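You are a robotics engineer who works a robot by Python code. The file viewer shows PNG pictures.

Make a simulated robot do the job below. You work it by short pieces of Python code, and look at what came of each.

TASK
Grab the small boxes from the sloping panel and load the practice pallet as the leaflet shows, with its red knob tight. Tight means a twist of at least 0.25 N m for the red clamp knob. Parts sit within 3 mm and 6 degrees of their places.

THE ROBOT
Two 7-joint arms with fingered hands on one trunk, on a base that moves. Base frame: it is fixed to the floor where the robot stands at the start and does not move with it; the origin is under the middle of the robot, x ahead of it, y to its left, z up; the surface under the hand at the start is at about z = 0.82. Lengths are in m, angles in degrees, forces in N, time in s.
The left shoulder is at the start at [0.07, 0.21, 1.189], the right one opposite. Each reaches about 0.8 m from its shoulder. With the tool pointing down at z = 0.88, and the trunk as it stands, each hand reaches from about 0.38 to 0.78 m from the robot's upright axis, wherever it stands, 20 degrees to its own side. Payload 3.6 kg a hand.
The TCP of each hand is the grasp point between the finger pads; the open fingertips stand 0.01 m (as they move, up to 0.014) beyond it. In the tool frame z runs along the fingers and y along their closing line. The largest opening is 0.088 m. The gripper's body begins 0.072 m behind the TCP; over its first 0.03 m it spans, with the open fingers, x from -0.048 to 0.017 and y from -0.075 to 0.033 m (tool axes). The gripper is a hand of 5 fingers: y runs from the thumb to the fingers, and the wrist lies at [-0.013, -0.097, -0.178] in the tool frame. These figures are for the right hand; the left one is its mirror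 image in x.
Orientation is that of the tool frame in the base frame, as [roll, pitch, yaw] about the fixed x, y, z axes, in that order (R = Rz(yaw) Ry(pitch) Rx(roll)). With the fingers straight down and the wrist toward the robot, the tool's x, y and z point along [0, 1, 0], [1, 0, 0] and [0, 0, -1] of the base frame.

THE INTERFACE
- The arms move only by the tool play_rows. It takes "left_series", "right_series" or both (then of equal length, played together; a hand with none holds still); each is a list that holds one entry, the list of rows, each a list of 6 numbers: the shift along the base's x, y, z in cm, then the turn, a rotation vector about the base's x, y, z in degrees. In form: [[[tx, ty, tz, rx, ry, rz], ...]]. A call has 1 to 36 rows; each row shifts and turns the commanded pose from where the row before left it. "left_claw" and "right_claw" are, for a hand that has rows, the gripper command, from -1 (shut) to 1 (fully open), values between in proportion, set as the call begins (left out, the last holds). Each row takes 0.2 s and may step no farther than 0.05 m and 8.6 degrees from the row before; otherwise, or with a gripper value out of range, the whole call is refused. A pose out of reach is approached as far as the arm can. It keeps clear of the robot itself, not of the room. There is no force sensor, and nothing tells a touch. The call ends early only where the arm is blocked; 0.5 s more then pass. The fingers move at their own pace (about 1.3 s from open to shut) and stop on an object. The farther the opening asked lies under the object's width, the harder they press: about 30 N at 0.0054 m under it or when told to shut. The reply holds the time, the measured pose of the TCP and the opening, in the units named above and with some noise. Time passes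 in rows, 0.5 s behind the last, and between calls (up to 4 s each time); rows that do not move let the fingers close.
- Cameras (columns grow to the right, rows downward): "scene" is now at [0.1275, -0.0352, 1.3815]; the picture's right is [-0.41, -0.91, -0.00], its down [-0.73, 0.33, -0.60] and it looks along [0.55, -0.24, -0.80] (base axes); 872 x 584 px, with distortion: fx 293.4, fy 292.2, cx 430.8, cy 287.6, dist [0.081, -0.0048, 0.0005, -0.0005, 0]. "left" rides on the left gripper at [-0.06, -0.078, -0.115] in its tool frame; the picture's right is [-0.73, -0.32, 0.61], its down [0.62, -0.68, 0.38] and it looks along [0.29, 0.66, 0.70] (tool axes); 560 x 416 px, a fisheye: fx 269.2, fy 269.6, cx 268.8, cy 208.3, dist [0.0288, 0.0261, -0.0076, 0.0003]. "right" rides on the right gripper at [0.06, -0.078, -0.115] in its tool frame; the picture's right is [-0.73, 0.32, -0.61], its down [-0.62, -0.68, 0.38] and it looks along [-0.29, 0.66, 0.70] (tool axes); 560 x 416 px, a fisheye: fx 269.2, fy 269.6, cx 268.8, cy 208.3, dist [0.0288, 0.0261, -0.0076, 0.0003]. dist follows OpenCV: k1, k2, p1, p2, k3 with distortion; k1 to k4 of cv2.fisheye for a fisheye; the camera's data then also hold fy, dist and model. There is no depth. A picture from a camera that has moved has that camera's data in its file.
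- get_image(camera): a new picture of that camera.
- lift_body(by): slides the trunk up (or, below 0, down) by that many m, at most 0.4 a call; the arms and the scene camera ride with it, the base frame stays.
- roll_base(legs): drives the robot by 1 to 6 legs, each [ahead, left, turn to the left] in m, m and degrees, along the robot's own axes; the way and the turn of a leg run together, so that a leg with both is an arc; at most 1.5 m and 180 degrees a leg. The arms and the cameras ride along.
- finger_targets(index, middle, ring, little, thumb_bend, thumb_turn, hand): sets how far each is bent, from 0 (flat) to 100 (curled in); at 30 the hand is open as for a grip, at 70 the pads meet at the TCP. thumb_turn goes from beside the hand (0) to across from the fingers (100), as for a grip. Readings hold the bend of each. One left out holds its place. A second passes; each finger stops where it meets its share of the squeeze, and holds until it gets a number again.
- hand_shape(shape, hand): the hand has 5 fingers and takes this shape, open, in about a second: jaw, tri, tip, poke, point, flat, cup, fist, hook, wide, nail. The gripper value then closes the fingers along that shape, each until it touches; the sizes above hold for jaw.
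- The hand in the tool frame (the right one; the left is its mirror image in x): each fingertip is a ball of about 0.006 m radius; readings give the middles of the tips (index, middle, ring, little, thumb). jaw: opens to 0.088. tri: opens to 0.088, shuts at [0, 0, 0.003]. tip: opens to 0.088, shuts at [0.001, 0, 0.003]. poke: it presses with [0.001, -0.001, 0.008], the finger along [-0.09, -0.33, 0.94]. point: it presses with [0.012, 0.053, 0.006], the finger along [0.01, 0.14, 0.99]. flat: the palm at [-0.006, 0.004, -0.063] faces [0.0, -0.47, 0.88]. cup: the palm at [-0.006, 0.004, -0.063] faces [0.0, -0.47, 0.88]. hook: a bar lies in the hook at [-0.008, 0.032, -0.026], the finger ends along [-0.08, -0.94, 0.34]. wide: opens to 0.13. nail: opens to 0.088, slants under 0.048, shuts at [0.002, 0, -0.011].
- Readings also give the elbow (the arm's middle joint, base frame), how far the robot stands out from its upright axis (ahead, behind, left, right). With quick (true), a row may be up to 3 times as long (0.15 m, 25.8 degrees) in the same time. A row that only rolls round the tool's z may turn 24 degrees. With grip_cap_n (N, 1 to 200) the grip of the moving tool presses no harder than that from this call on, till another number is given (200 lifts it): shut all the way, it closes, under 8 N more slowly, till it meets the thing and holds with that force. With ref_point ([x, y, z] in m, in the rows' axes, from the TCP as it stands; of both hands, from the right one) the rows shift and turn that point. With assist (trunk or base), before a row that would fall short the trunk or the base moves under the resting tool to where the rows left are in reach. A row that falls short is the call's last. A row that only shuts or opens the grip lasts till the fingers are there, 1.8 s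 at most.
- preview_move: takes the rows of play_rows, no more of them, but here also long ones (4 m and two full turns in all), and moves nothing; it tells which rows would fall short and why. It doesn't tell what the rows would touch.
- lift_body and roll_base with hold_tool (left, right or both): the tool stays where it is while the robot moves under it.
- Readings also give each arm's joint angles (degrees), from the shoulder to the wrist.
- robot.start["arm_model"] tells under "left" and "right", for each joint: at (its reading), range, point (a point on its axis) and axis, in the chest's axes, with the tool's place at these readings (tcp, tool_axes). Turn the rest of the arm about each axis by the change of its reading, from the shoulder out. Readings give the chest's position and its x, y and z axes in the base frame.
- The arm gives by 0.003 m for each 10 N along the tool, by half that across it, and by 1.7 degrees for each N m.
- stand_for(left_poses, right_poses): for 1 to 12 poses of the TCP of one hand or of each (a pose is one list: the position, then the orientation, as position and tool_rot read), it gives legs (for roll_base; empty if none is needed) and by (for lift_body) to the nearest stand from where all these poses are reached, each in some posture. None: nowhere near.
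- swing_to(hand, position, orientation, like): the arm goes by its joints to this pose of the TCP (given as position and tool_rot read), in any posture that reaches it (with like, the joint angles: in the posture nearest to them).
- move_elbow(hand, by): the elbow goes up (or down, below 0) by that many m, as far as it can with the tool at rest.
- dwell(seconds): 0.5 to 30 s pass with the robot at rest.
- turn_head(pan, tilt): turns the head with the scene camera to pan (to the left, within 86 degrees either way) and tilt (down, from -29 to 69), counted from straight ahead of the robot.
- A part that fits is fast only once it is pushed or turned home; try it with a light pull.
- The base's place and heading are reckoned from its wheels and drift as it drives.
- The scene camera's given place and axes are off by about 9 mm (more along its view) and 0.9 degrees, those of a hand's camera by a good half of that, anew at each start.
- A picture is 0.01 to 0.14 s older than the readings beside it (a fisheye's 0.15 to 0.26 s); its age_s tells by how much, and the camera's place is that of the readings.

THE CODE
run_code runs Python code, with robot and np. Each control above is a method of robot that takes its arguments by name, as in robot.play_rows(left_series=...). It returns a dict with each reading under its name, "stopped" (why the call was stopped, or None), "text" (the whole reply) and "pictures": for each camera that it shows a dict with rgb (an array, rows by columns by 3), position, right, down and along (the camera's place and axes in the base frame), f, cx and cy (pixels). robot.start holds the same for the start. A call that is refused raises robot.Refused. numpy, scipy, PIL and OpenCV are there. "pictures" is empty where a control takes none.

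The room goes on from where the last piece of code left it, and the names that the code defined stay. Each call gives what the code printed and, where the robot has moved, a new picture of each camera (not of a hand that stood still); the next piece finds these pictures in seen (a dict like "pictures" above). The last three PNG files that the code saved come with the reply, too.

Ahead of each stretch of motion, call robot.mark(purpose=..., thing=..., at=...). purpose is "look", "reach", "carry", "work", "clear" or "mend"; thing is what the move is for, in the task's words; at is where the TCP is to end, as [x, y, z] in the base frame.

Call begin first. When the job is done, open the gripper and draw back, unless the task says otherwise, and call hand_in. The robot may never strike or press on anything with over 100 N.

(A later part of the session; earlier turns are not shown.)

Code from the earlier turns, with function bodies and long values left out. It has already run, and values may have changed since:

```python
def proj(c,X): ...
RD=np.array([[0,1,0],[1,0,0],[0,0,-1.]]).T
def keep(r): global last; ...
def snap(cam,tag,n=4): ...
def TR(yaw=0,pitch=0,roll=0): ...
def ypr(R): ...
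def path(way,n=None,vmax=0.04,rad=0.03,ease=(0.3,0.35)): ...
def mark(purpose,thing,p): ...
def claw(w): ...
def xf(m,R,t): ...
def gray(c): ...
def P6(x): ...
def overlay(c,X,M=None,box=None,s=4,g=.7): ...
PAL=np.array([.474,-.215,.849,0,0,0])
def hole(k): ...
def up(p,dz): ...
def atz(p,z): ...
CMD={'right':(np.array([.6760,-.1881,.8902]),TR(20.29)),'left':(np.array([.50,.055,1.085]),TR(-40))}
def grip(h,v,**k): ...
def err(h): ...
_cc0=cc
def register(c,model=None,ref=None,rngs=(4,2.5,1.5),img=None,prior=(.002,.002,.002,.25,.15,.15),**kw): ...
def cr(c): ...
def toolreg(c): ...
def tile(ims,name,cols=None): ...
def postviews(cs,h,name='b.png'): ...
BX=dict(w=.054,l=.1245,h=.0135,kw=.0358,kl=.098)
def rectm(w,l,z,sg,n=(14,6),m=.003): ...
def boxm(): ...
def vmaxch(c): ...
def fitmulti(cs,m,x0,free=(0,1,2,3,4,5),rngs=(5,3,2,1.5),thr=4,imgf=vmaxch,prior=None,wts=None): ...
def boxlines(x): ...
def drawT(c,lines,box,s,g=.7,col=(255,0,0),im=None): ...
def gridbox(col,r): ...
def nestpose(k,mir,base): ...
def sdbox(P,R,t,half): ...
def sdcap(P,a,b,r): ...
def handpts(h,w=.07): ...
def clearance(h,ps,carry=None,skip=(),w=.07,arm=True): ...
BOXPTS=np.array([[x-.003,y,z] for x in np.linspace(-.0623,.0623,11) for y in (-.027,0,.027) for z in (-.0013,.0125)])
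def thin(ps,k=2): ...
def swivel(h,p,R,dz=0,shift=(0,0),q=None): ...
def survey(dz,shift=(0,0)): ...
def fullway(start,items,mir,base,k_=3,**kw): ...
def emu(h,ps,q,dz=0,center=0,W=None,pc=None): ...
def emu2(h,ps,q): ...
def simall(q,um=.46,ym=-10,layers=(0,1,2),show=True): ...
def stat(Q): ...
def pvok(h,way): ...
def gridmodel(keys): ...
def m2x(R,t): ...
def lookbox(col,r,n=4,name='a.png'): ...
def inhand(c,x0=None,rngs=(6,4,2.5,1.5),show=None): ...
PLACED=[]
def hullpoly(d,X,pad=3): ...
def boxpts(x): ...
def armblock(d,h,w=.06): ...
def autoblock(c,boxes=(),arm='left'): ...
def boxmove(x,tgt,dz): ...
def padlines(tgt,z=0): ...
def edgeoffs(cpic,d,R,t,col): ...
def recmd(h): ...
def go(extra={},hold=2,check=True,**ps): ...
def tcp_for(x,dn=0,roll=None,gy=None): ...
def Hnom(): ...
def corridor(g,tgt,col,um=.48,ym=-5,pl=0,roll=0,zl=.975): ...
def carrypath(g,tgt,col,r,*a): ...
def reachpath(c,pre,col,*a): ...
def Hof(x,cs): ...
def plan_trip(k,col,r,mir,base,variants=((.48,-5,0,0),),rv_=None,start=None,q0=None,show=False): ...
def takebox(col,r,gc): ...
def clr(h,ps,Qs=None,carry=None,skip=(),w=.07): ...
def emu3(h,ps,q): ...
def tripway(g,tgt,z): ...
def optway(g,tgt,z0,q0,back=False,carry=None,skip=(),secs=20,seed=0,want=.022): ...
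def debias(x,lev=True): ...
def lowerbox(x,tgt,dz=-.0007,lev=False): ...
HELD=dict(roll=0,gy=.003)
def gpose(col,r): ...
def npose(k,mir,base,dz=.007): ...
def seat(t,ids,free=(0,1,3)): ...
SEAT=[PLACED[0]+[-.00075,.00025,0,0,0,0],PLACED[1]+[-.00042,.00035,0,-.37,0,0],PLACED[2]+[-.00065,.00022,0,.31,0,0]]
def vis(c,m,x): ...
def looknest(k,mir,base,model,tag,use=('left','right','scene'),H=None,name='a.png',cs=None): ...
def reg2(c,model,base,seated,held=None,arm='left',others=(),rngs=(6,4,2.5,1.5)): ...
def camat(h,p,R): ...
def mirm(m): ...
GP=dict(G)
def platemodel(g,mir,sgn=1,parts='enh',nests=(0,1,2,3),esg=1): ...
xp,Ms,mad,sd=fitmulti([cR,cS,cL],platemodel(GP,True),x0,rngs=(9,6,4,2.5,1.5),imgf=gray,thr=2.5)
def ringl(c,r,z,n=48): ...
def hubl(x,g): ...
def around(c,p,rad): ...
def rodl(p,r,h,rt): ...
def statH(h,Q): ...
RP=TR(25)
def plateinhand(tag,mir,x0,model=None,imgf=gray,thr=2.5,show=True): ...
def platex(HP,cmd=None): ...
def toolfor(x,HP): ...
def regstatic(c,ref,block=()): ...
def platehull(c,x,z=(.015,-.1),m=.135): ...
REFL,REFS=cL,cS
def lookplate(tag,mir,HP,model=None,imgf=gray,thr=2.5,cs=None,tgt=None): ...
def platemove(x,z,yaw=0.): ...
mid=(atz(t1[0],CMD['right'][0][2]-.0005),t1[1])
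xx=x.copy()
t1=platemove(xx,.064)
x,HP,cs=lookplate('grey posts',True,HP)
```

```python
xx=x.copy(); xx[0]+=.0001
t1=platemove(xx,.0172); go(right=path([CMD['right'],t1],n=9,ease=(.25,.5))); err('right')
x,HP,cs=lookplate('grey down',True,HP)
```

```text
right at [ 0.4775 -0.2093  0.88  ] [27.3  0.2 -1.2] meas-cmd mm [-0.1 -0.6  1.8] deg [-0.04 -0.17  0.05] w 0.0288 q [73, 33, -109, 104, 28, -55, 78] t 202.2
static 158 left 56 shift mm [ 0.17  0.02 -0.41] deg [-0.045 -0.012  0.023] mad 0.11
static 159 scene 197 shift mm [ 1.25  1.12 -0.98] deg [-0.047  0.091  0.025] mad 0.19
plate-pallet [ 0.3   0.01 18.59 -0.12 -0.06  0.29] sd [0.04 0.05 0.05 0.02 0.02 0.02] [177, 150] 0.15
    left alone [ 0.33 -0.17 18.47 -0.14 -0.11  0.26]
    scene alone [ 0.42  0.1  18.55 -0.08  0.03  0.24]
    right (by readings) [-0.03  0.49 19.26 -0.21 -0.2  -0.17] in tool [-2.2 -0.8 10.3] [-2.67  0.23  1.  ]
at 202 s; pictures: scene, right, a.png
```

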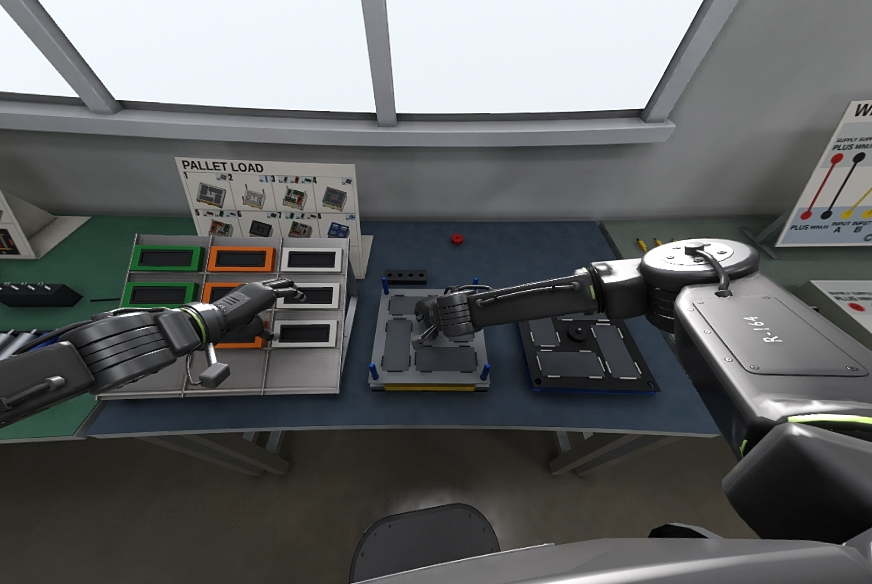

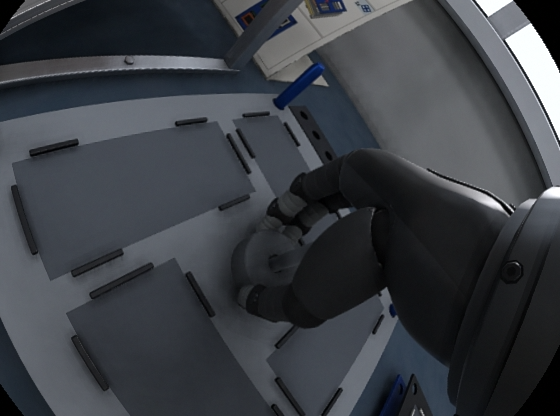

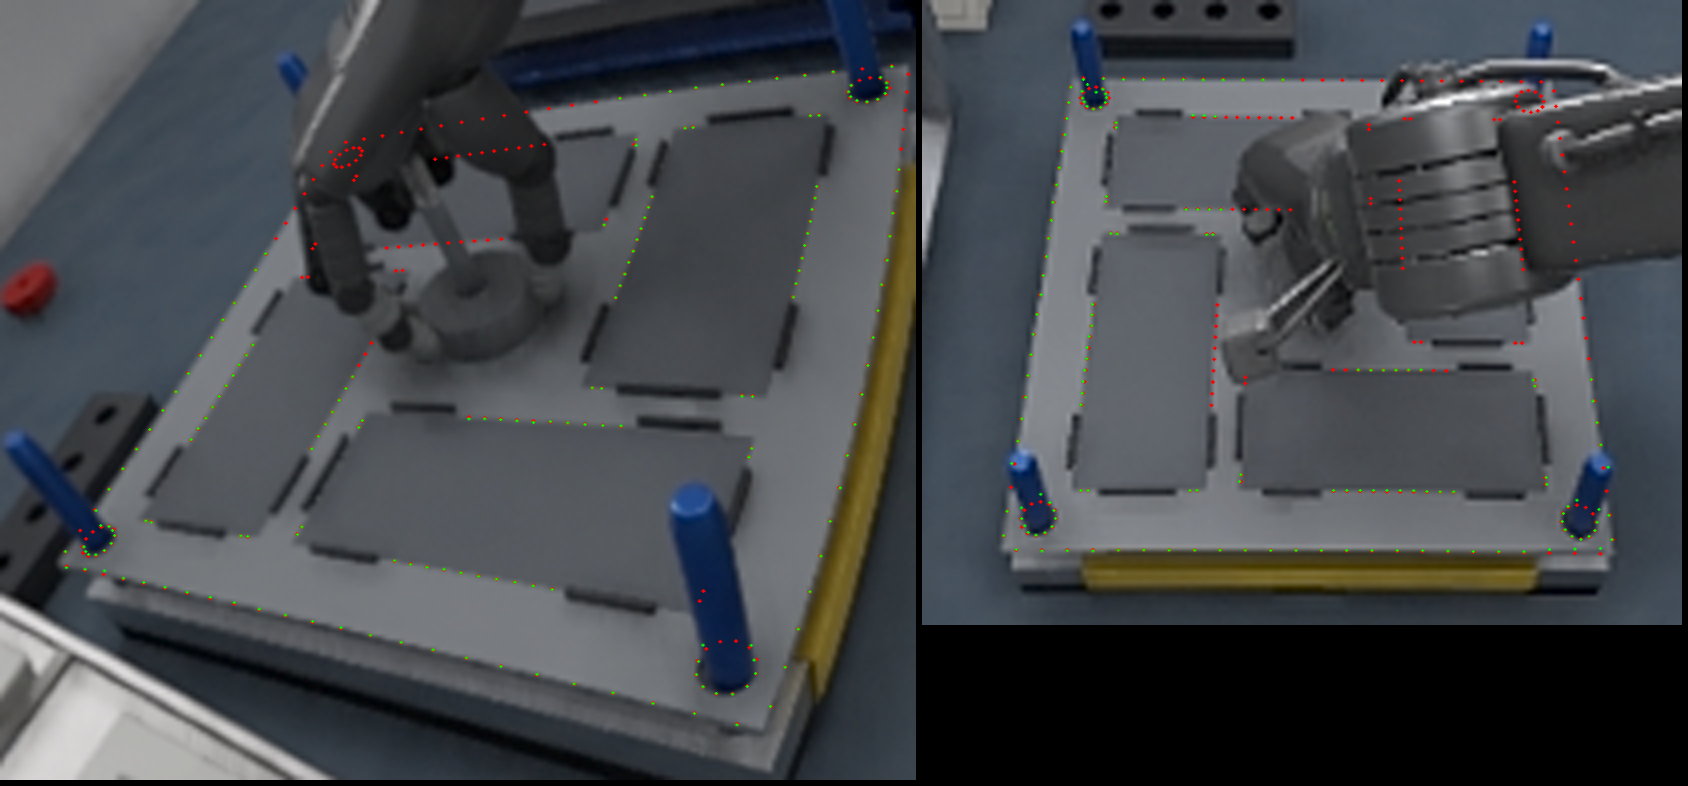

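```python
C4=np.array([up(hole(k),.02) for k in ('FL','FR','BL','BR')]); c0=CMD['right']
for W in ((np.array([.47,-.52,1.02]),TR(25)),(np.array([.45,-.50,1.02]),TR(35)),(np.array([.44,-.49,1.01]),TR(35)),(np.array([.44,-.50,1.0]),TR(40,-10)),(np.array([.45,-.49,1.0]),TR(35,-10)),(np.array([.46,-.48,1.0]),TR(35,-10))):
    pr=path([c0,(atz(c0[0],.965),c0[1],.025),W]); Q=emu3('right',pr,last['right_joint angles']); g=(np.array([.4766,-.5517,.866]),RP); pn=path([W,(up(g[0],.05),RP,.03),g]); Q2=emu3('right',pn,Q[-1])
    print(W[0],ypr(W[1]).round(),proj(camat('right',*W),C4).round().tolist(),statH('right',Q),Q[-1].round(),statH('right',Q2))
```

```text
[ 0.47 -0.52  1.02] [25.  0.  0.] [[-19.0, 30.0], [1.0, 165.0], [124.0, 22.0], [178.0, 119.0]] margin 21(j4) travel 247 maxstep 9 [  96.   90. -110.  117.   73.  -42.   17.] margin 26(j3) travel 114 maxstep 6
[ 0.45 -0.5   1.02] [35.  0.  0.] [[45.0, 28.0], [51.0, 156.0], [178.0, 40.0], [220.0, 140.0]] margin 19(j4) travel 271 maxstep 12 [  98.   91. -112.  120.   80.  -41.    5.] margin 24(j4) travel 135 maxstep 7
[ 0.44 -0.49  1.01] [35.  0.  0.] [[53.0, 26.0], [62.0, 158.0], [186.0, 40.0], [232.0, 141.0]] margin 18(j4) travel 262 maxstep 12 [  97.   91. -113.  123.   75.  -40.    9.] margin 21(j4) travel 125 maxstep 6
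[ 0.44 -0.5   1.  ] [ 40. -10.   0.] [[61.0, 39.0], [58.0, 155.0], [183.0, 70.0], [224.0, 163.0]] margin 18(j4) travel 323 maxstep 18 [  94.   95. -116.  120.   88.  -25.  -12.] margin 24(j3) travel 142 maxstep 9
[ 0.45 -0.49  1.  ] [ 35. -10.   0.] [[30.0, 40.0], [34.0, 170.0], [162.0, 63.0], [210.0, 161.0]] margin 18(j4) travel 280 maxstep 13 [  93.   93. -115.  122.   71.  -24.    8.] margin 22(j4) travel 102 maxstep 6
[ 0.46 -0.48  1.  ] [ 35. -10.   0.] [[23.0, 43.0], [25.0, 179.0], [159.0, 66.0], [207.0, 167.0]] margin 19(j4) travel 268 maxstep 13 [  94.   90. -116.  121.   69.  -24.   12.] margin 23(j4) travel 93 maxstep 6
at 202 s; pictures: none, as the robot has not moved
```

```python
WAITR=(np.array([.46,-.485,1.0]),TR(38))
print(proj(camat('right',*WAITR),C4).round().tolist())
pr=path([c0,(atz(c0[0],.968),c0[1],.02),WAITR]); Q=emu3('right',pr,last['right_joint angles']); print(statH('right',Q),Q[-1].round(),(clr('right',pr,Q,w=.05)*1e3).round())
mark('clear','grey plate',WAITR[0]); grip('right',claw(.052)); print(last['right_width'])
go(right=pr); err('right')
cs3=[snap(k,'grey placed',6) for k in ('right','scene','left')]
for c,ref in zip(cs3[1:],(REFS,REFL)): regstatic(c,ref,armblock(_cc0(c),'right')+armblock(_cc0(ref),'right')+[platehull(c,x),platehull(c,xp)]+(armblock(_cc0(c),'left') if c['cam']=='scene' else []))
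for c in cs3: autoblock(c,[])
m=platemodel(GP,True); P1x,Ms,mad,sd=fitmulti(cs3[1:],m,x,rngs=(3,2,1.5),imgf=gray,thr=2.5); print(((P1x-np.r_[PAL,0,0][:6])*[1e3,1e3,1e3,1,1,1]).round(2),mad)
register(cs3[0],model=m,ref=P1x)
X=xf(m,*P6(P1x))[0]; tile([overlay(cr(c),X,s=s) for c,s in zip(cs3,(3,5,3))],'a.png')
```

```text
[[54.0, 20.0], [50.0, 154.0], [191.0, 40.0], [232.0, 145.0]]
margin 22(j6) travel 270 maxstep 12 [  97.   86. -115.  117.   80.  -37.    4.] [ 12.  17.  20.  20.  30.  36.  61.  86. 100. 119. 140. 160. 174. 179.]
0.0522
right at [ 0.4604 -0.4837  1.    ] [37.7  0.1  0.1] meas-cmd mm [0.4 1.3 0. ] deg [ 0.05  0.15 -0.27] w 0.0515 q [94, 87, -112, 119, 79, -38, 4] t 207.8
static 162 scene 272 shift mm [ 0.62 -0.06 -0.91] deg [0.002 0.062 0.001] mad 0.09
static 163 left 59 shift mm [ 0.41 -0.95 -0.13] deg [ 0.002  0.041 -0.004] mad 0.13
[-0.05  0.25 18.85 -0.11 -0.07  0.28] 0.1346292072942467
reg 161 right [-0.32  1.84 -0.46 -0.11  0.1  -0.3 ] 182 0.16
at 208 s; pictures: scene, right, a.png
```

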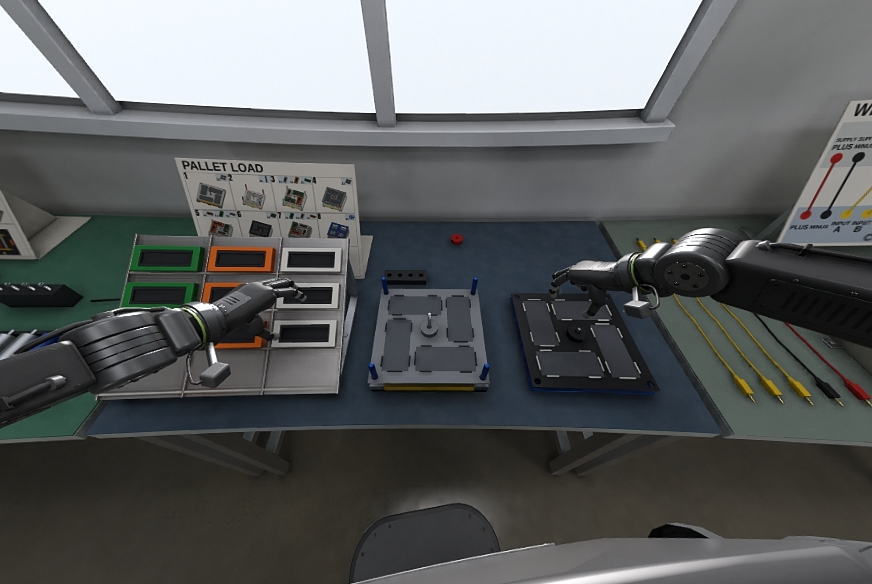

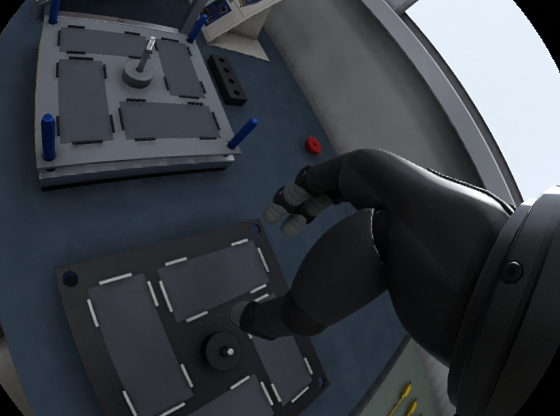

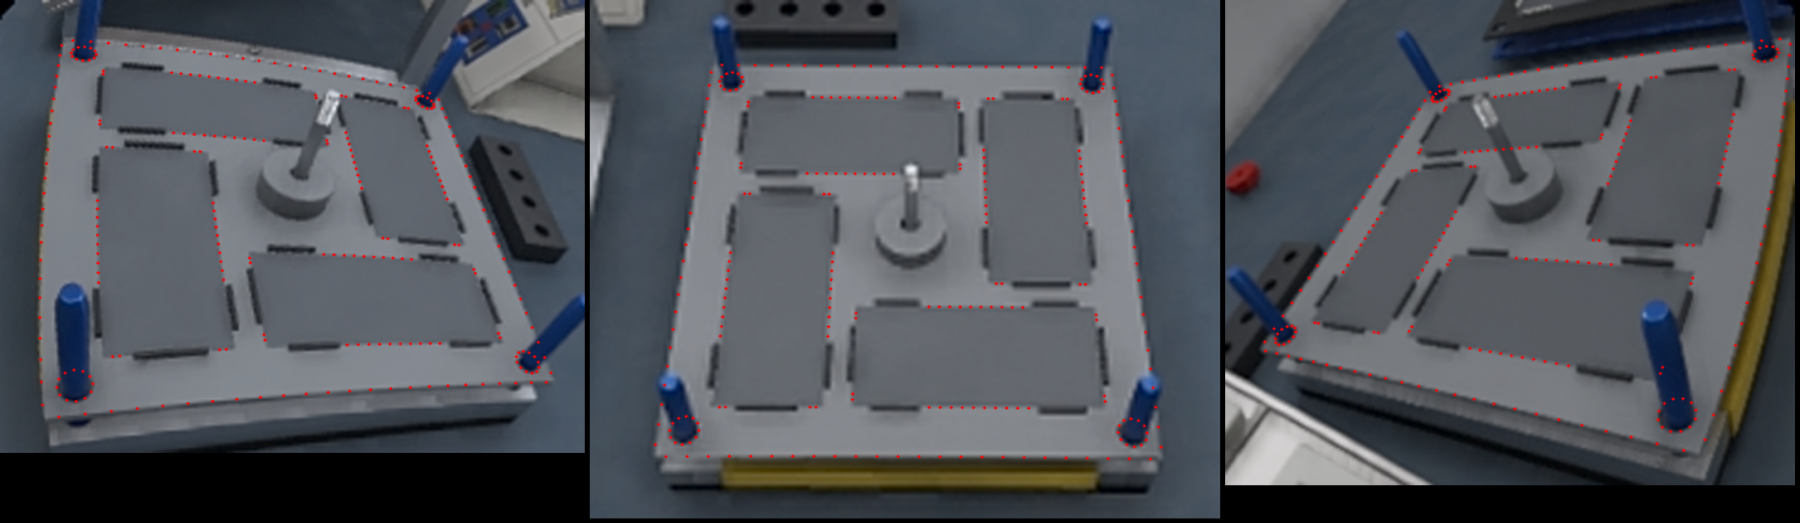

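```python
BASE2=np.r_[P1x[:2],PAL[2]+.0187,P1x[3],0,0]; MOD2=platemodel(GP,True,parts='en'); L1PLACED,L1SEAT=PLACED,SEAT; PLACED=[]; SEAT=[]
g=gpose('o',1); pre=(g[0]-g[1][:,2]*.025,g[1]); pn=path([CMD['left'],(g[0]-g[1][:,2]*.055,TR(-4,-27),.03),pre])
Q=emu3('left',pn+[g],last['left_joint angles']); print(stat(Q),Q[-1].round(),(clr('left',pn,Q)*1e3).round())
mark('reach','orange box',g[0]); go(left=pn); err('left')
c,y,gc=lookbox('o',1)
```

```text
q6max -19 q2max 85 margin 17(j4) travel 216 [ 37.  76. -75. 106. -30. -24. 109.] [78. 75. 68. 61. 54. 45. 28. 19.]
left at [0.4287 0.1948 0.9441] [  0.  -28.1  -0.2] meas-cmd mm [ 0.8  0.2 -2.2] deg [-0.15 -0.04  0.13] w 0.0645 q [36, 81, -73, 112, -27, -26, 108] t 209.7
grid [-0.3  0.7 -1.2  0.1  0.1  0. ] 191 0.12 box-grid [-0.1  0.   0.1  0.1 -0.  -0. ] 25 0.13
to go (tool axes) mm [-0.4 -1.5 25.3] deg [0.09 0.15 0.01]
at 210 s; pictures: scene, left, a.png
```

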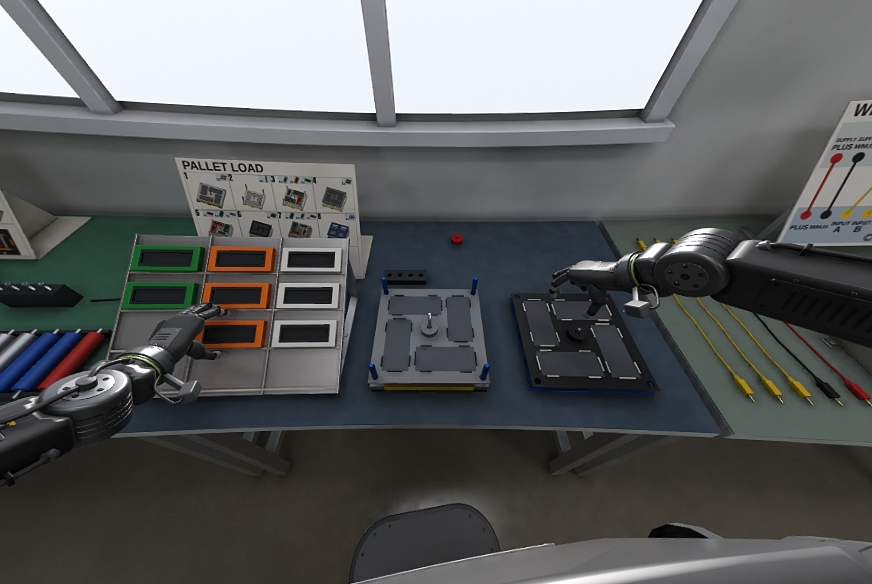

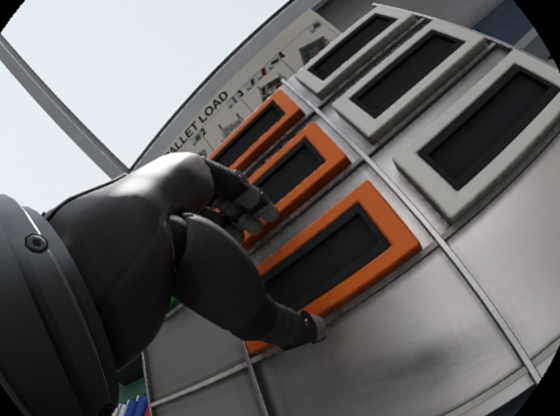

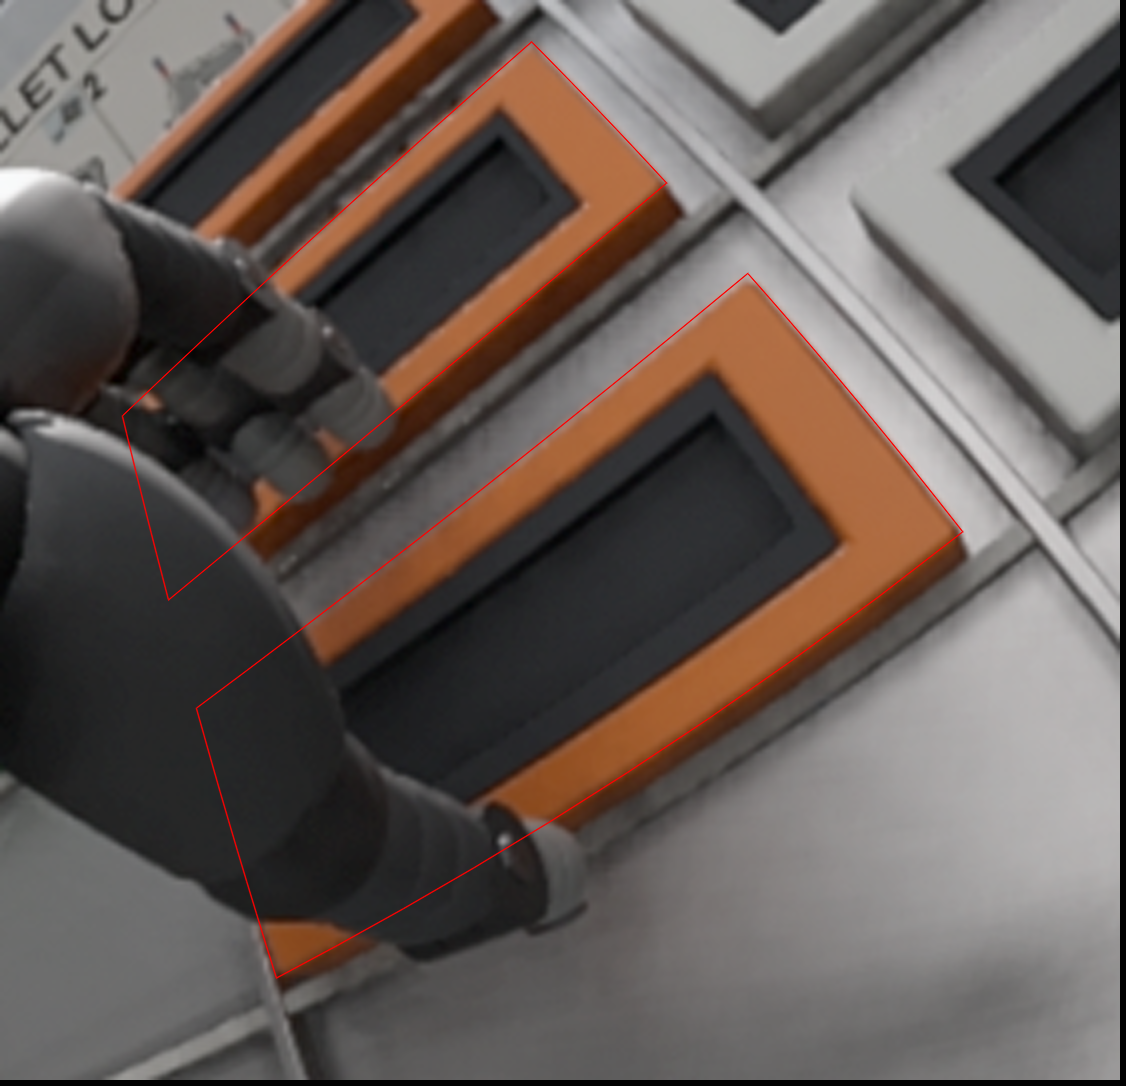

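```python
Hh=takebox('o',1,gc)
tg=npose('B',True,BASE2,.008)
p2,z2=optway(CMD['left'],tg,[.44,.10,1.0,-5,-18,0,.51,-.08,1.02,-5,-3,0,.96,0],last['left_joint angles'],carry=BOXPTS,secs=20); clearance('left',p2[3:],BOXPTS)
if pvok('left',p2)[0] and .048<last['left_width']<.054:
    mark('carry','orange box',tg[0]); go(left=p2); err('left')
    x,tgt,cs=looknest('B',True,BASE2,MOD2,'B2 above',H=Hnom())
```

```text
left at [0.4399 0.1928 0.9216] [ -0.3 -27.9   0.5] meas-cmd mm [ 1.4 -1.3 -1.8] deg [0.27 0.06 0.08] w 0.0518 q [38, 77, -77, 107, -31, -26, 110] t 212.7
in hand (box axes) mm/deg [-0.2   1.03 -0.22 -0.18 -0.59 -1.22] sd [0.47 0.06 0.77 0.16 0.62 0.27] 47 0.14
  rows 16 len 0.488 clear mm [-4, 4, 20, 22, 27, 31, 32, 32, 33, 29, 24, 34, 34, 14, 14, 14, 14] 
  q6max -25 q2max 80 margin 6(j6) travel 334 max step 12.0 [ 59.  11. -83.  75.  27. -65.  66.] J 8.78
  z [0.458, 0.092, 0.991, -0.636, -23.237, 1.64, 0.493, -0.076, 1.007, -2.226, -21.75, 3.98, 0.955, -3.812] 182 (True, 'every row is in reach')
  clear mm: load-postBL 14@11, load-boxes 22@0, hand-postBL 22@13, load-panel 24@7, hand-boxes 26@0, hand-stud 29@13 n 13
left at [ 0.5486 -0.1726  0.8894] [-0.2 -0.1  0.2] meas-cmd mm [ 0.   0.9 -1. ] deg [ 0.17 -0.05  0.06] w 0.0504 q [58, 12, -81, 78, 26, -67, 66] t 217.6
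reg 166 left [ 0.76  0.92 -0.08 -0.19  0.11 -0.09] 63 0.15
reg 167 right [-1.07  0.19 -0.4  -0.08 -0.01  0.04] 152 0.14
reg 168 scene [ 0.25  0.5  -0.15  0.    0.03  0.01] 125 0.11
tool reg-cmd [-0.9  0.2 -0.8] in hand [-0.3  1.2 -1.1  0.9 -0.8  0.1]
box-nest left only [-2.7  1.8  7.7  1.2 -0.4  0.4] all [-2.05  1.88  6.75  1.17 -0.95  0.37] sd [0.04 0.03 0.06 0.05 0.17 0.07] [47, 60, 3] 0.11
ends (nest axes; +y end, -y end) mm [[-2.9, 2.0, 7.1], [-0.7, 2.0, 6.4]]
at 218 s; pictures: scene, left, a.png
```

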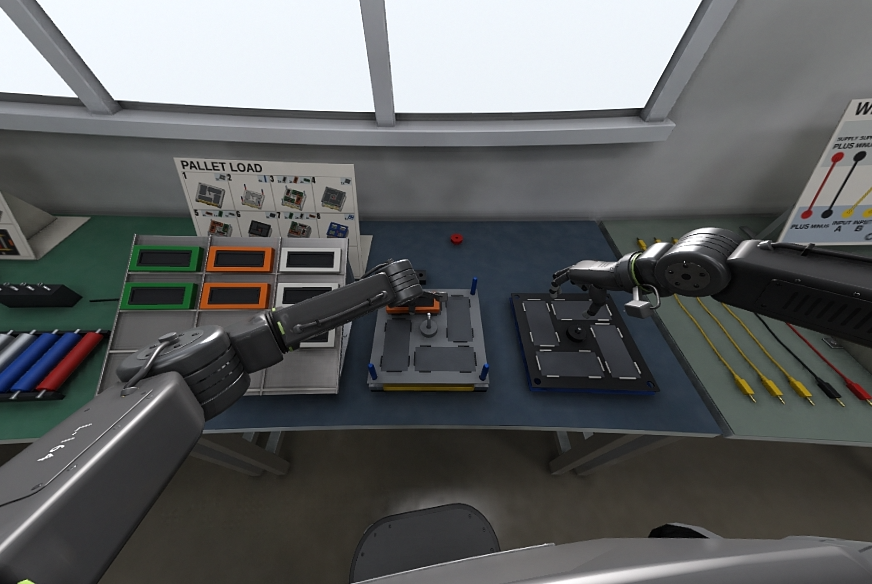

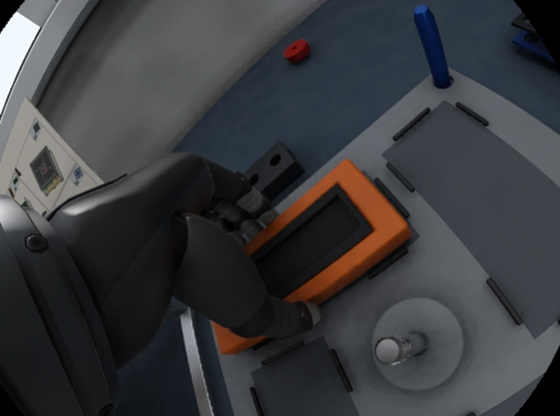

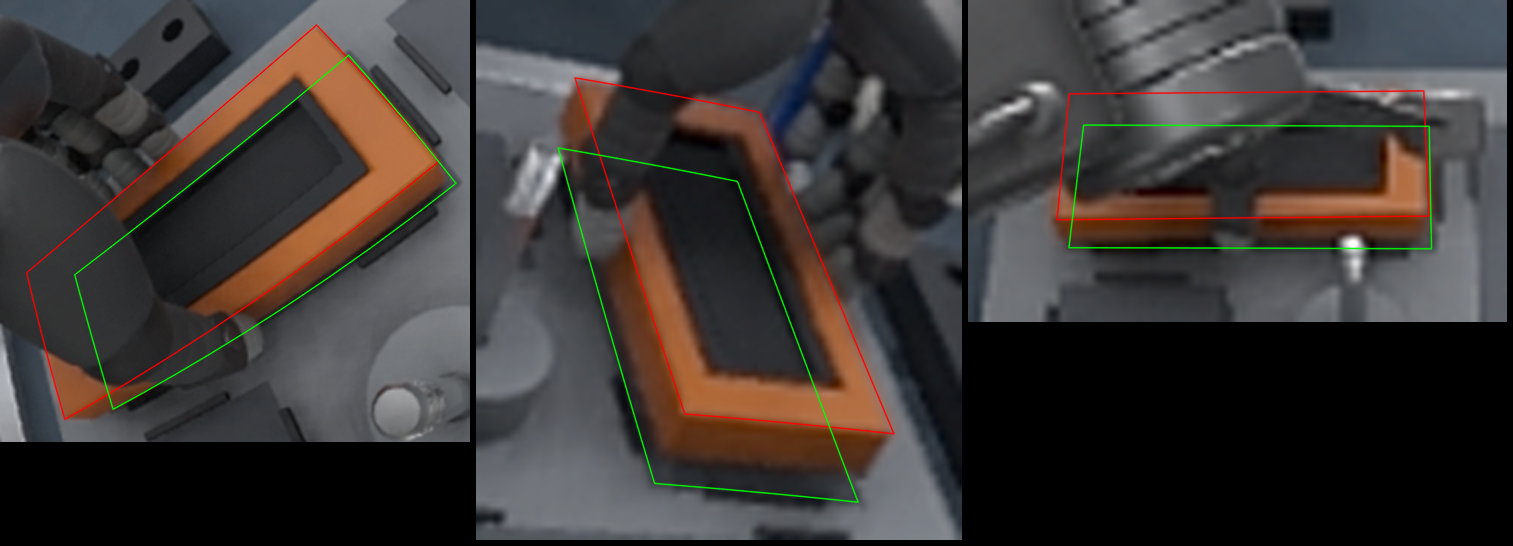

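```python
def centrebox(x,tgt,dz=.0046,gy=.65):
    xx=debias(x); xx[3]=tgt[3]+gy*(x[3]-tgt[3]); t1=boxmove(xx,tgt,dz); print('move',((t1[0]-CMD['left'][0])*1e3).round(1),ypr(t1[1]).round(1))
    go(left=path([CMD['left'],t1],n=3)); err('left')
centrebox(x,tgt)
x,tgt,cs=looknest('B',True,BASE2,MOD2,'B2 above2',H=Hof(x,cs))
```

```text
move [ 2.1 -2.1 -2.2] [-1.1  0.2 -0.4]
left at [ 0.5502 -0.1755  0.886 ] [-0.6  0.1 -0.2] meas-cmd mm [-0.4  0.1 -2.3] deg [ 0.16 -0.14  0.45] w 0.0493 q [58, 11, -81, 77, 26, -66, 65] t 219.1
reg 169 left [-0.35 -0.59 -1.87 -0.09  0.2  -0.04] 64 0.13
reg 170 right [-1.04  0.25 -0.43 -0.08 -0.05  0.06] 150 0.13
reg 171 scene [ 0.29  0.47 -0.18 -0.01  0.05  0.01] 127 0.1
tool reg-cmd [-0.2  0.8 -0.1] in hand [-0.4  1.2 -1.3  0.8 -0.8  0. ]
box-nest left only [ 0.5  0.4  5.2  0.6 -1.  -0.2] all [ 0.66  0.45  5.    0.57 -0.88 -0.16] sd [0.04 0.03 0.06 0.05 0.17 0.07] [47, 61, 5] 0.1
ends (nest axes; +y end, -y end) mm [[0.3, 0.4, 4.9], [1.4, 0.4, 5.2]]
at 219 s; pictures: scene, left, a.png
```

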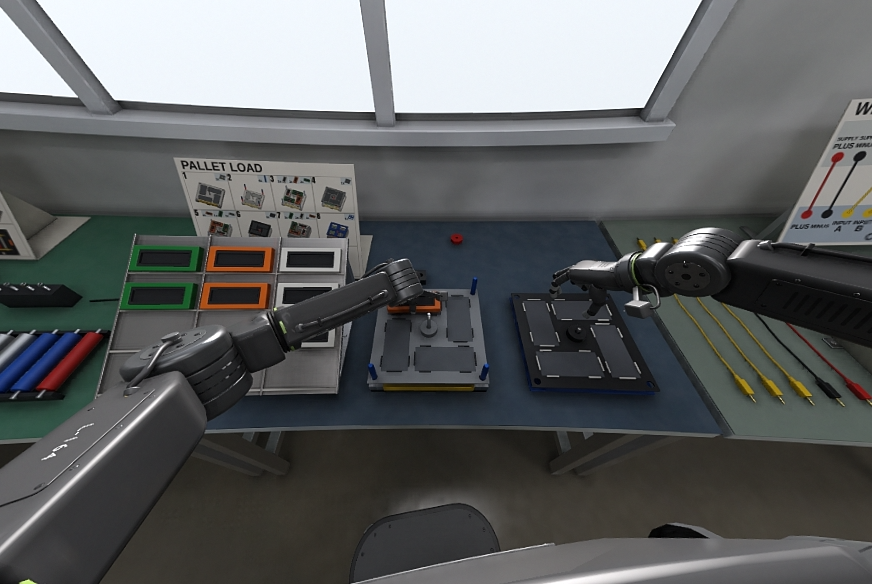

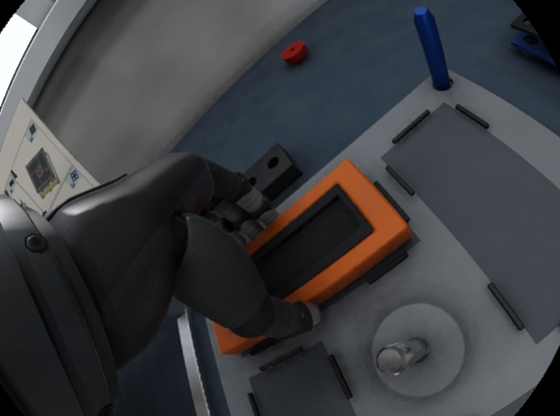

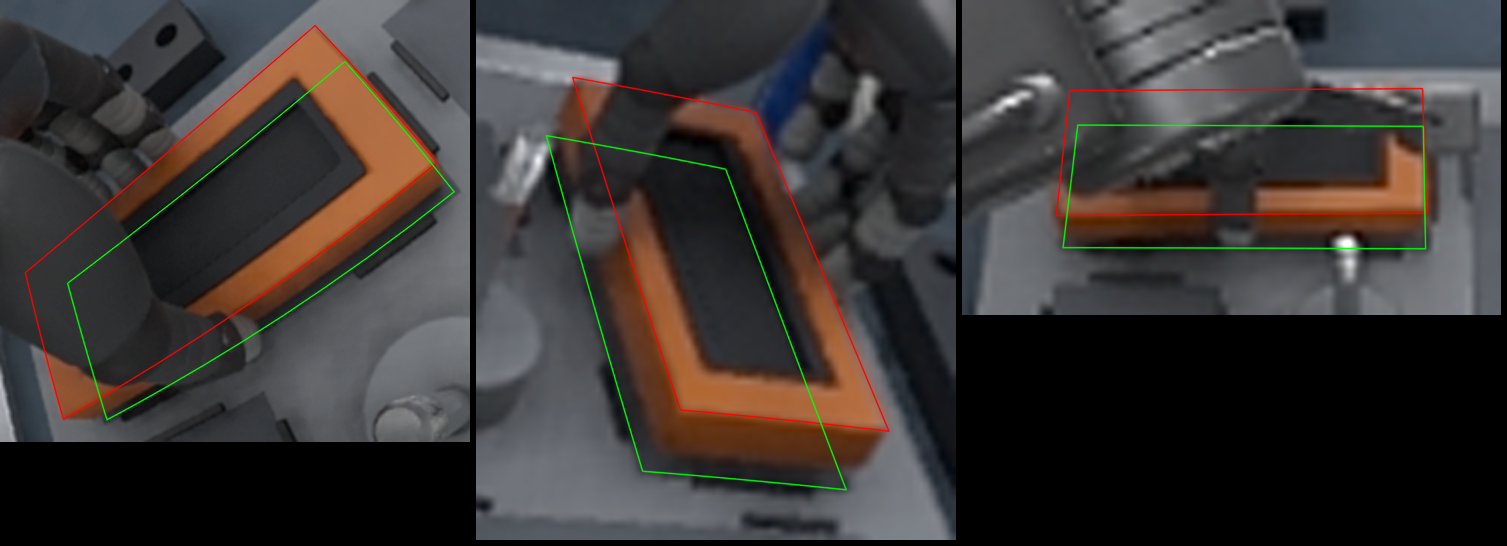

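```python
xx=x.copy(); xx[1]-=.0002; xx[0]-=.0001
lowerbox(xx,tgt,-.0004)
x,tgt,cs=looknest('B',True,BASE2,MOD2,'B2 down',H=Hof(x,cs))
```

```text
move [-0.6 -0.5 -5.4] [-1.6  0.2 -0.4]
left at [ 0.5507 -0.177   0.8821] [-1.3  0.1 -0.2] meas-cmd mm [ 0.6 -0.9 -0.8] deg [ 0.15 -0.13  0.3 ] w 0.0505 q [58, 11, -81, 76, 26, -64, 64] t 220.7
reg 172 left [ 0.46 -1.75 -0.11 -0.11  0.18 -0.05] 59 0.1
reg 173 right [-1.14  0.34 -0.42 -0.07 -0.03  0.06] 145 0.12
reg 174 scene [ 0.27  0.41 -0.21 -0.    0.04  0.01] 124 0.12
tool reg-cmd [-0.   1.  -0.4] in hand [-0.5  1.3 -0.9  0.8 -0.6  0.2]
box-nest left only [ 0.4  0.2 -0.6 -0.  -1.2  0. ] all [ 0.21  0.17 -0.25 -0.08 -0.65  0.07] sd [0.04 0.03 0.05 0.05 0.16 0.07] [47, 65, 5] 0.1
ends (nest axes; +y end, -y end) mm [[0.5, 0.2, -0.2], [0.3, 0.2, -0.3]]
at 221 s; pictures: scene, left, a.png
```

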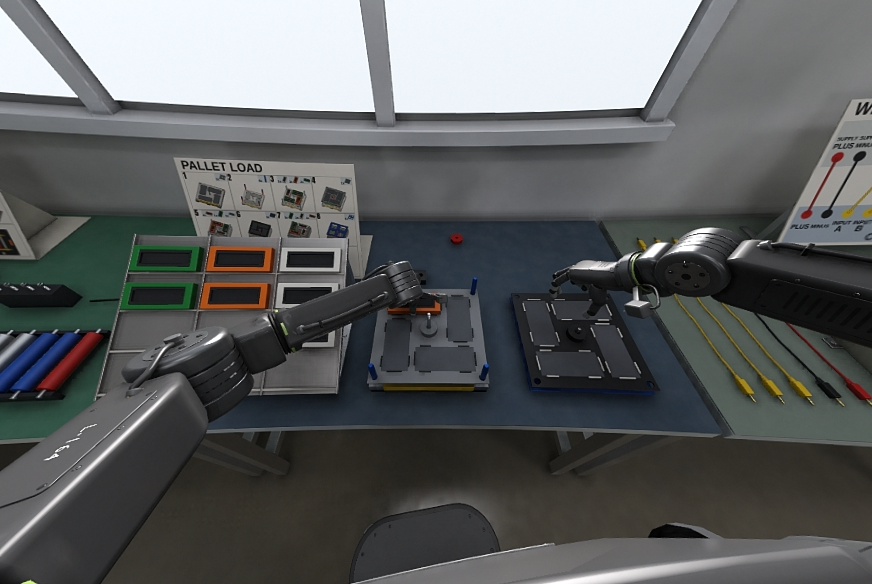

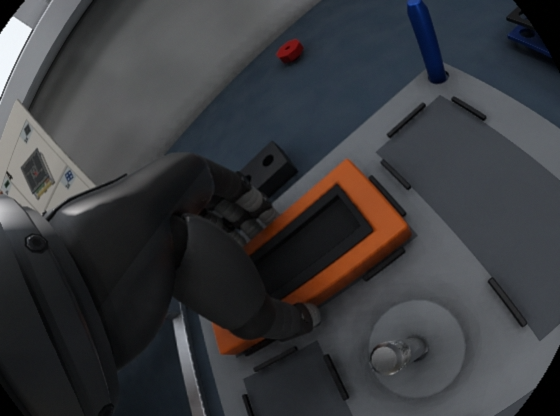

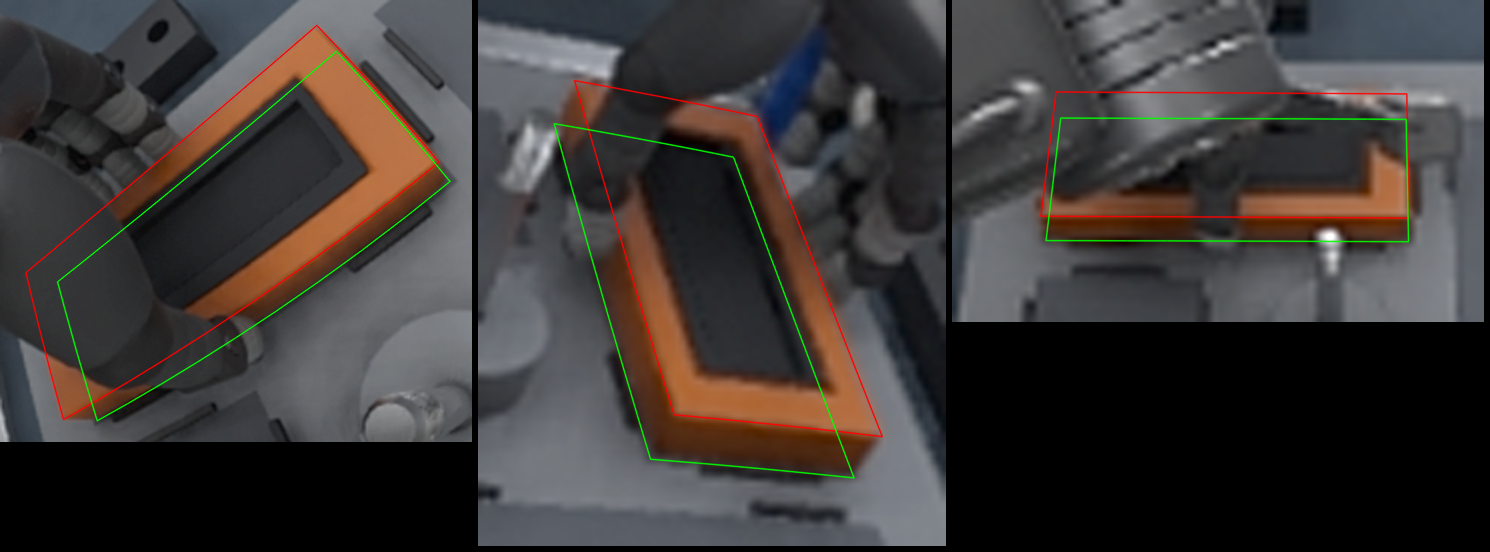

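```python
OFFL=np.array([-.0006,0,-.0006])
def npose(k,mir,base,dz=.007,Hh=None):
    n=nestpose(k,mir,base); n[3]-=.9; gy=HELD['gy']
    if Hh is not None: gy=-(RD@Hh[1])[1]
    tg=tcp_for(n,dz,gy=gy); return (tg[0]-OFFL,tg[1])
def plannext(k,col,r,mir,base,za,zb,secs=20):
    g=gpose(col,r); p1,z1=optway(g,CMD['left'],za,last['left_joint angles'],back=True,secs=secs); Q1=emu3('left',p1+[g],last['left_joint angles'])
    p2,z2=optway(g,npose(k,mir,base),zb,Q1[-1],carry=BOXPTS,skip=[(col,r)],secs=secs); ok=pvok('left',thin(p1)+thin(p2)); print('TRIP',ok); return p1,z2,ok[0]
NAME=dict(o='orange box',g='green box',w='white box')
def gonext(held,tgt,x,p1,col,r,model,base,w=.065):
    PLACED.append(tgt); mark('clear',NAME[held],up(CMD['left'][0],.08)); grip('left',claw(w))
    mark('reach',NAME[col],gpose(col,r)[0]); go(left=p1); err('left')
    out=lookbox(col,r); updseat(model,base); return out
def updseat(model,base,cams=('right','scene'),img=None):
    cs=[snap(k,'check',4) for k in cams]; m=rectm(BX['kw'],BX['kl'],0,1,n=(30,12))
    for k in cs: autoblock(k,PLACED); register(k,model=model,ref=base,rngs=(4,2.5,1.5)); k['block']=k['block0']
    for i,t in enumerate(PLACED):
        xx,Ms,mad,sd=fitmulti(cs,m,t,rngs=(3,2,1.5),prior=[.003,.003,.002,3,3,3]); print('  box',i,((xx-t)*[1e3,1e3,1e3,1,1,1]).round(2),[int(M['ok'].sum()) for M in Ms],round(mad,2))
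        if i>=len(SEAT): SEAT.append(fitmulti(cs,m,np.r_[xx[:2],t[2],xx[3],0,0],free=(0,1,3),rngs=(2,1.5))[0])
    return cs
p1,z2,ok=plannext('L','o',2,True,BASE2,[.48,.10,1.02,-3,-22,0,.51,-.07,1.03,-3,-10,0,.965,0],[.47,.09,1.025,-15,-25,0,.44,-.06,1.01,-55,-15,0,.965,0])
if ok: c,y,gc=gonext('o',tgt,x,p1,'o',2,MOD2,BASE2)
```

```text
rows 15 len 0.457 clear mm [24, 26, 30, 39, 46, 43, 24, 23, 36, 42, 42, 37, 29, 23, 20, 19] 
  q6max -21 q2max 72 margin 10(j6) travel 255 max step 8.0 [ 46.  69. -71.  98.  -1. -21.  80.] J 5.91
  z [0.506, 0.087, 1.021, 0.364, -26.992, -0.17, 0.514, -0.009, 1.025, -0.111, -21.567, -0.298, 0.956, -7.933] 248 (True, 'every row is in reach')
  rows 20 len 0.442 clear mm [-4, 3, 18, 26, 38, 46, 46, 42, 39, 35, 30, 27, 25, 26, 33, 29, 23, 14, 14, 14, 14] 
  q6max -21 q2max 73 margin 24(j4) travel 469 max step 13.0 [ 69.  27. -96.  81. 106. -48. -59.] J 9.93
  z [0.469, 0.096, 1.014, -9.87, -25.273, 1.585, 0.441, -0.023, 0.999, -44.674, -6.095, 5.843, 0.962, -0.086] 216 (False, 'left hand would fall short: row 9, 10, 11, 12, 13, 14, 15, 16, 17, 18, 19, 20 (row 9: joint 2 at its end (1 is at the shoulder); short by 0.006 m and 2.0 degree')
TRIP (True, 'every row is in reach')
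left at [0.4977 0.1928 0.9813] [  0.1 -28.    0. ] meas-cmd mm [-0.6 -1.5 -2.5] deg [0.02 0.14 0.29] w 0.0662 q [46, 73, -70, 104, 2, -24, 79] t 226.1
grid [-0.3 -0.3  0.6 -0.   0.1  0.1] 170 0.14 box-grid [-0.1  0.1  0.1  0.1 -0.  -0. ] 25 0.06
to go (tool axes) mm [ 0.2  0.7 24.4] deg [-0.02 -0.07  0.14]
reg 176 right [ 0.46  0.06  0.28 -0.14  0.03  0.  ] 156 0.14
reg 177 scene [ 0.38  0.47 -0.26 -0.01 -0.04 -0.08] 163 0.1
  box 0 [ 0.63  0.08 -0.35 -0.3   0.82 -0.26] [77, 84] 0.08
at 226 s; pictures: scene, left, a.png
```

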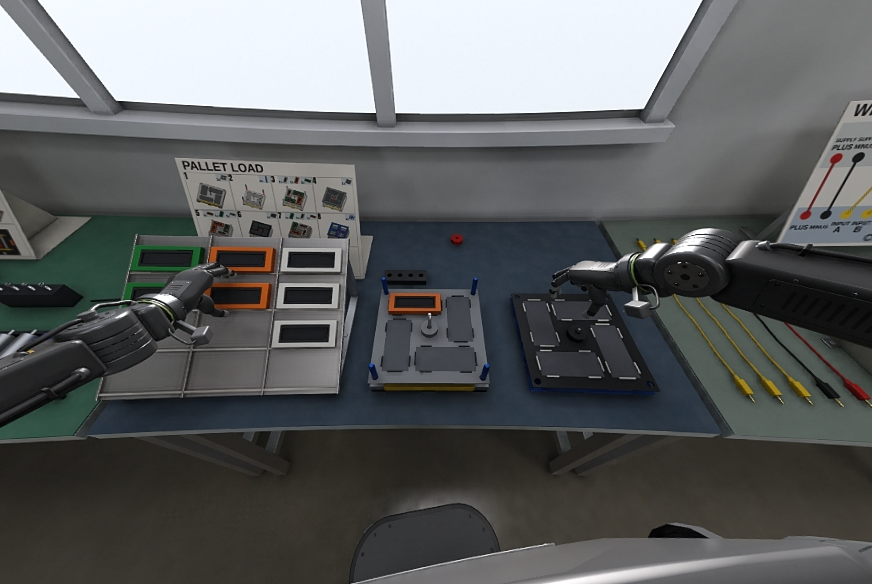

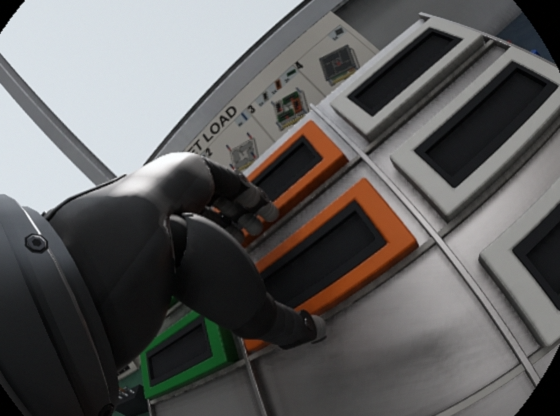

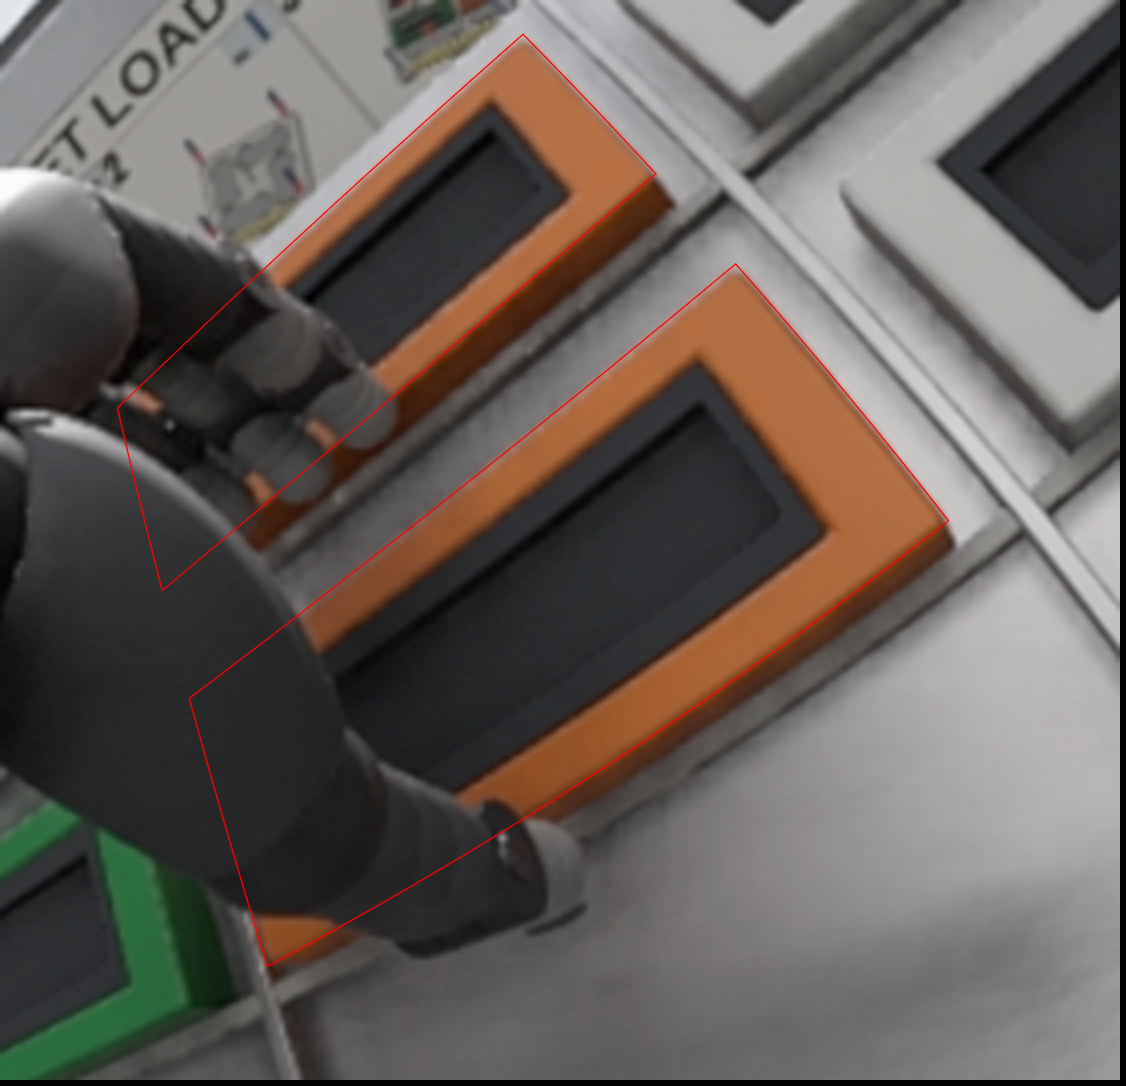

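```python
def takecarry(k,col,r,mir,base,model,gc,z2,tag,secs=10):
    Hh=takebox(col,r,gc); tg=npose(k,mir,base,.0065,Hh)
    p2,z2=optway(CMD['left'],tg,z2,last['left_joint angles'],carry=BOXPTS,secs=secs); clearance('left',p2[3:],BOXPTS)
    assert pvok('left',p2)[0] and .048<last['left_width']<.054
    mark('carry',NAME[col],tg[0]); go(left=p2); err('left')
    return looknest(k,mir,base,model,tag,H=(Hnom()[0],Hh[1]))
x,tgt,cs=takecarry('L','o',2,True,BASE2,MOD2,gc,z2,'L2 above')
```

```text
left at [0.5113 0.1944 0.9604] [  0.1 -28.    0. ] meas-cmd mm [ 0.9 -0.2 -2.2] deg [-0.    0.07  0.43] w 0.0504 q [47, 70, -73, 100, -2, -22, 82] t 229.1
in hand (box axes) mm/deg [-1.51 -0.14 -0.48 -0.18 -0.24 -0.6 ] sd [0.52 0.06 0.88 0.15 0.71 0.26] 48 0.14
  rows 20 len 0.442 clear mm [-3, 4, 18, 27, 38, 45, 46, 41, 37, 33, 27, 26, 23, 25, 33, 29, 23, 14, 14, 14, 14] 
  q6max -22 q2max 74 margin 24(j4) travel 476 max step 13.0 [ 70.  27. -98.  81. 107. -47. -59.] J 9.76
  z [0.469, 0.096, 1.014, -9.87, -25.273, 1.585, 0.444, -0.023, 0.997, -42.515, -6.095, 5.843, 0.962, -0.086] 124 (True, 'every row is in reach')
  clear mm: load-postFL 14@15, hand-stud 14@17, load-boxes 23@9, load-panel 25@10 n 17
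left at [ 0.4475 -0.1407  0.8872] [-91.1  -0.1   0.1] meas-cmd mm [ 1.  -0.1 -1.7] deg [-0.11 -0.09  0.14] w 0.0509 q [69, 28, -97, 82, 105, -47, -58] t 234.9
reg 179 left [ 0.58  1.38 -1.34 -0.11 -0.03 -0.21] 94 0.13
reg 180 right [-0.88  0.56  0.32 -0.14  0.03 -0.08] 162 0.13
reg 181 scene [ 0.39  0.38 -0.39  0.02 -0.03 -0.  ] 121 0.09
tool reg-cmd [ 0.3 -1.6 -0.1] in hand [-1.8  0.2 -2.1  1.3 -0.2  0.7]
box-nest left only [ 1.1  1.   6.3  0.   0.1 -0.3] all [ 1.31  0.21  4.91  0.64 -0.13  0.76] sd [0.07 0.1  0.16 0.16 0.35 0.26] [48, 39, 58] 0.25
ends (nest axes; +y end, -y end) mm [[-0.8, 1.5, 5.6], [0.4, 1.5, 4.2]]
at 235 s; pictures: scene, left, a.png
```

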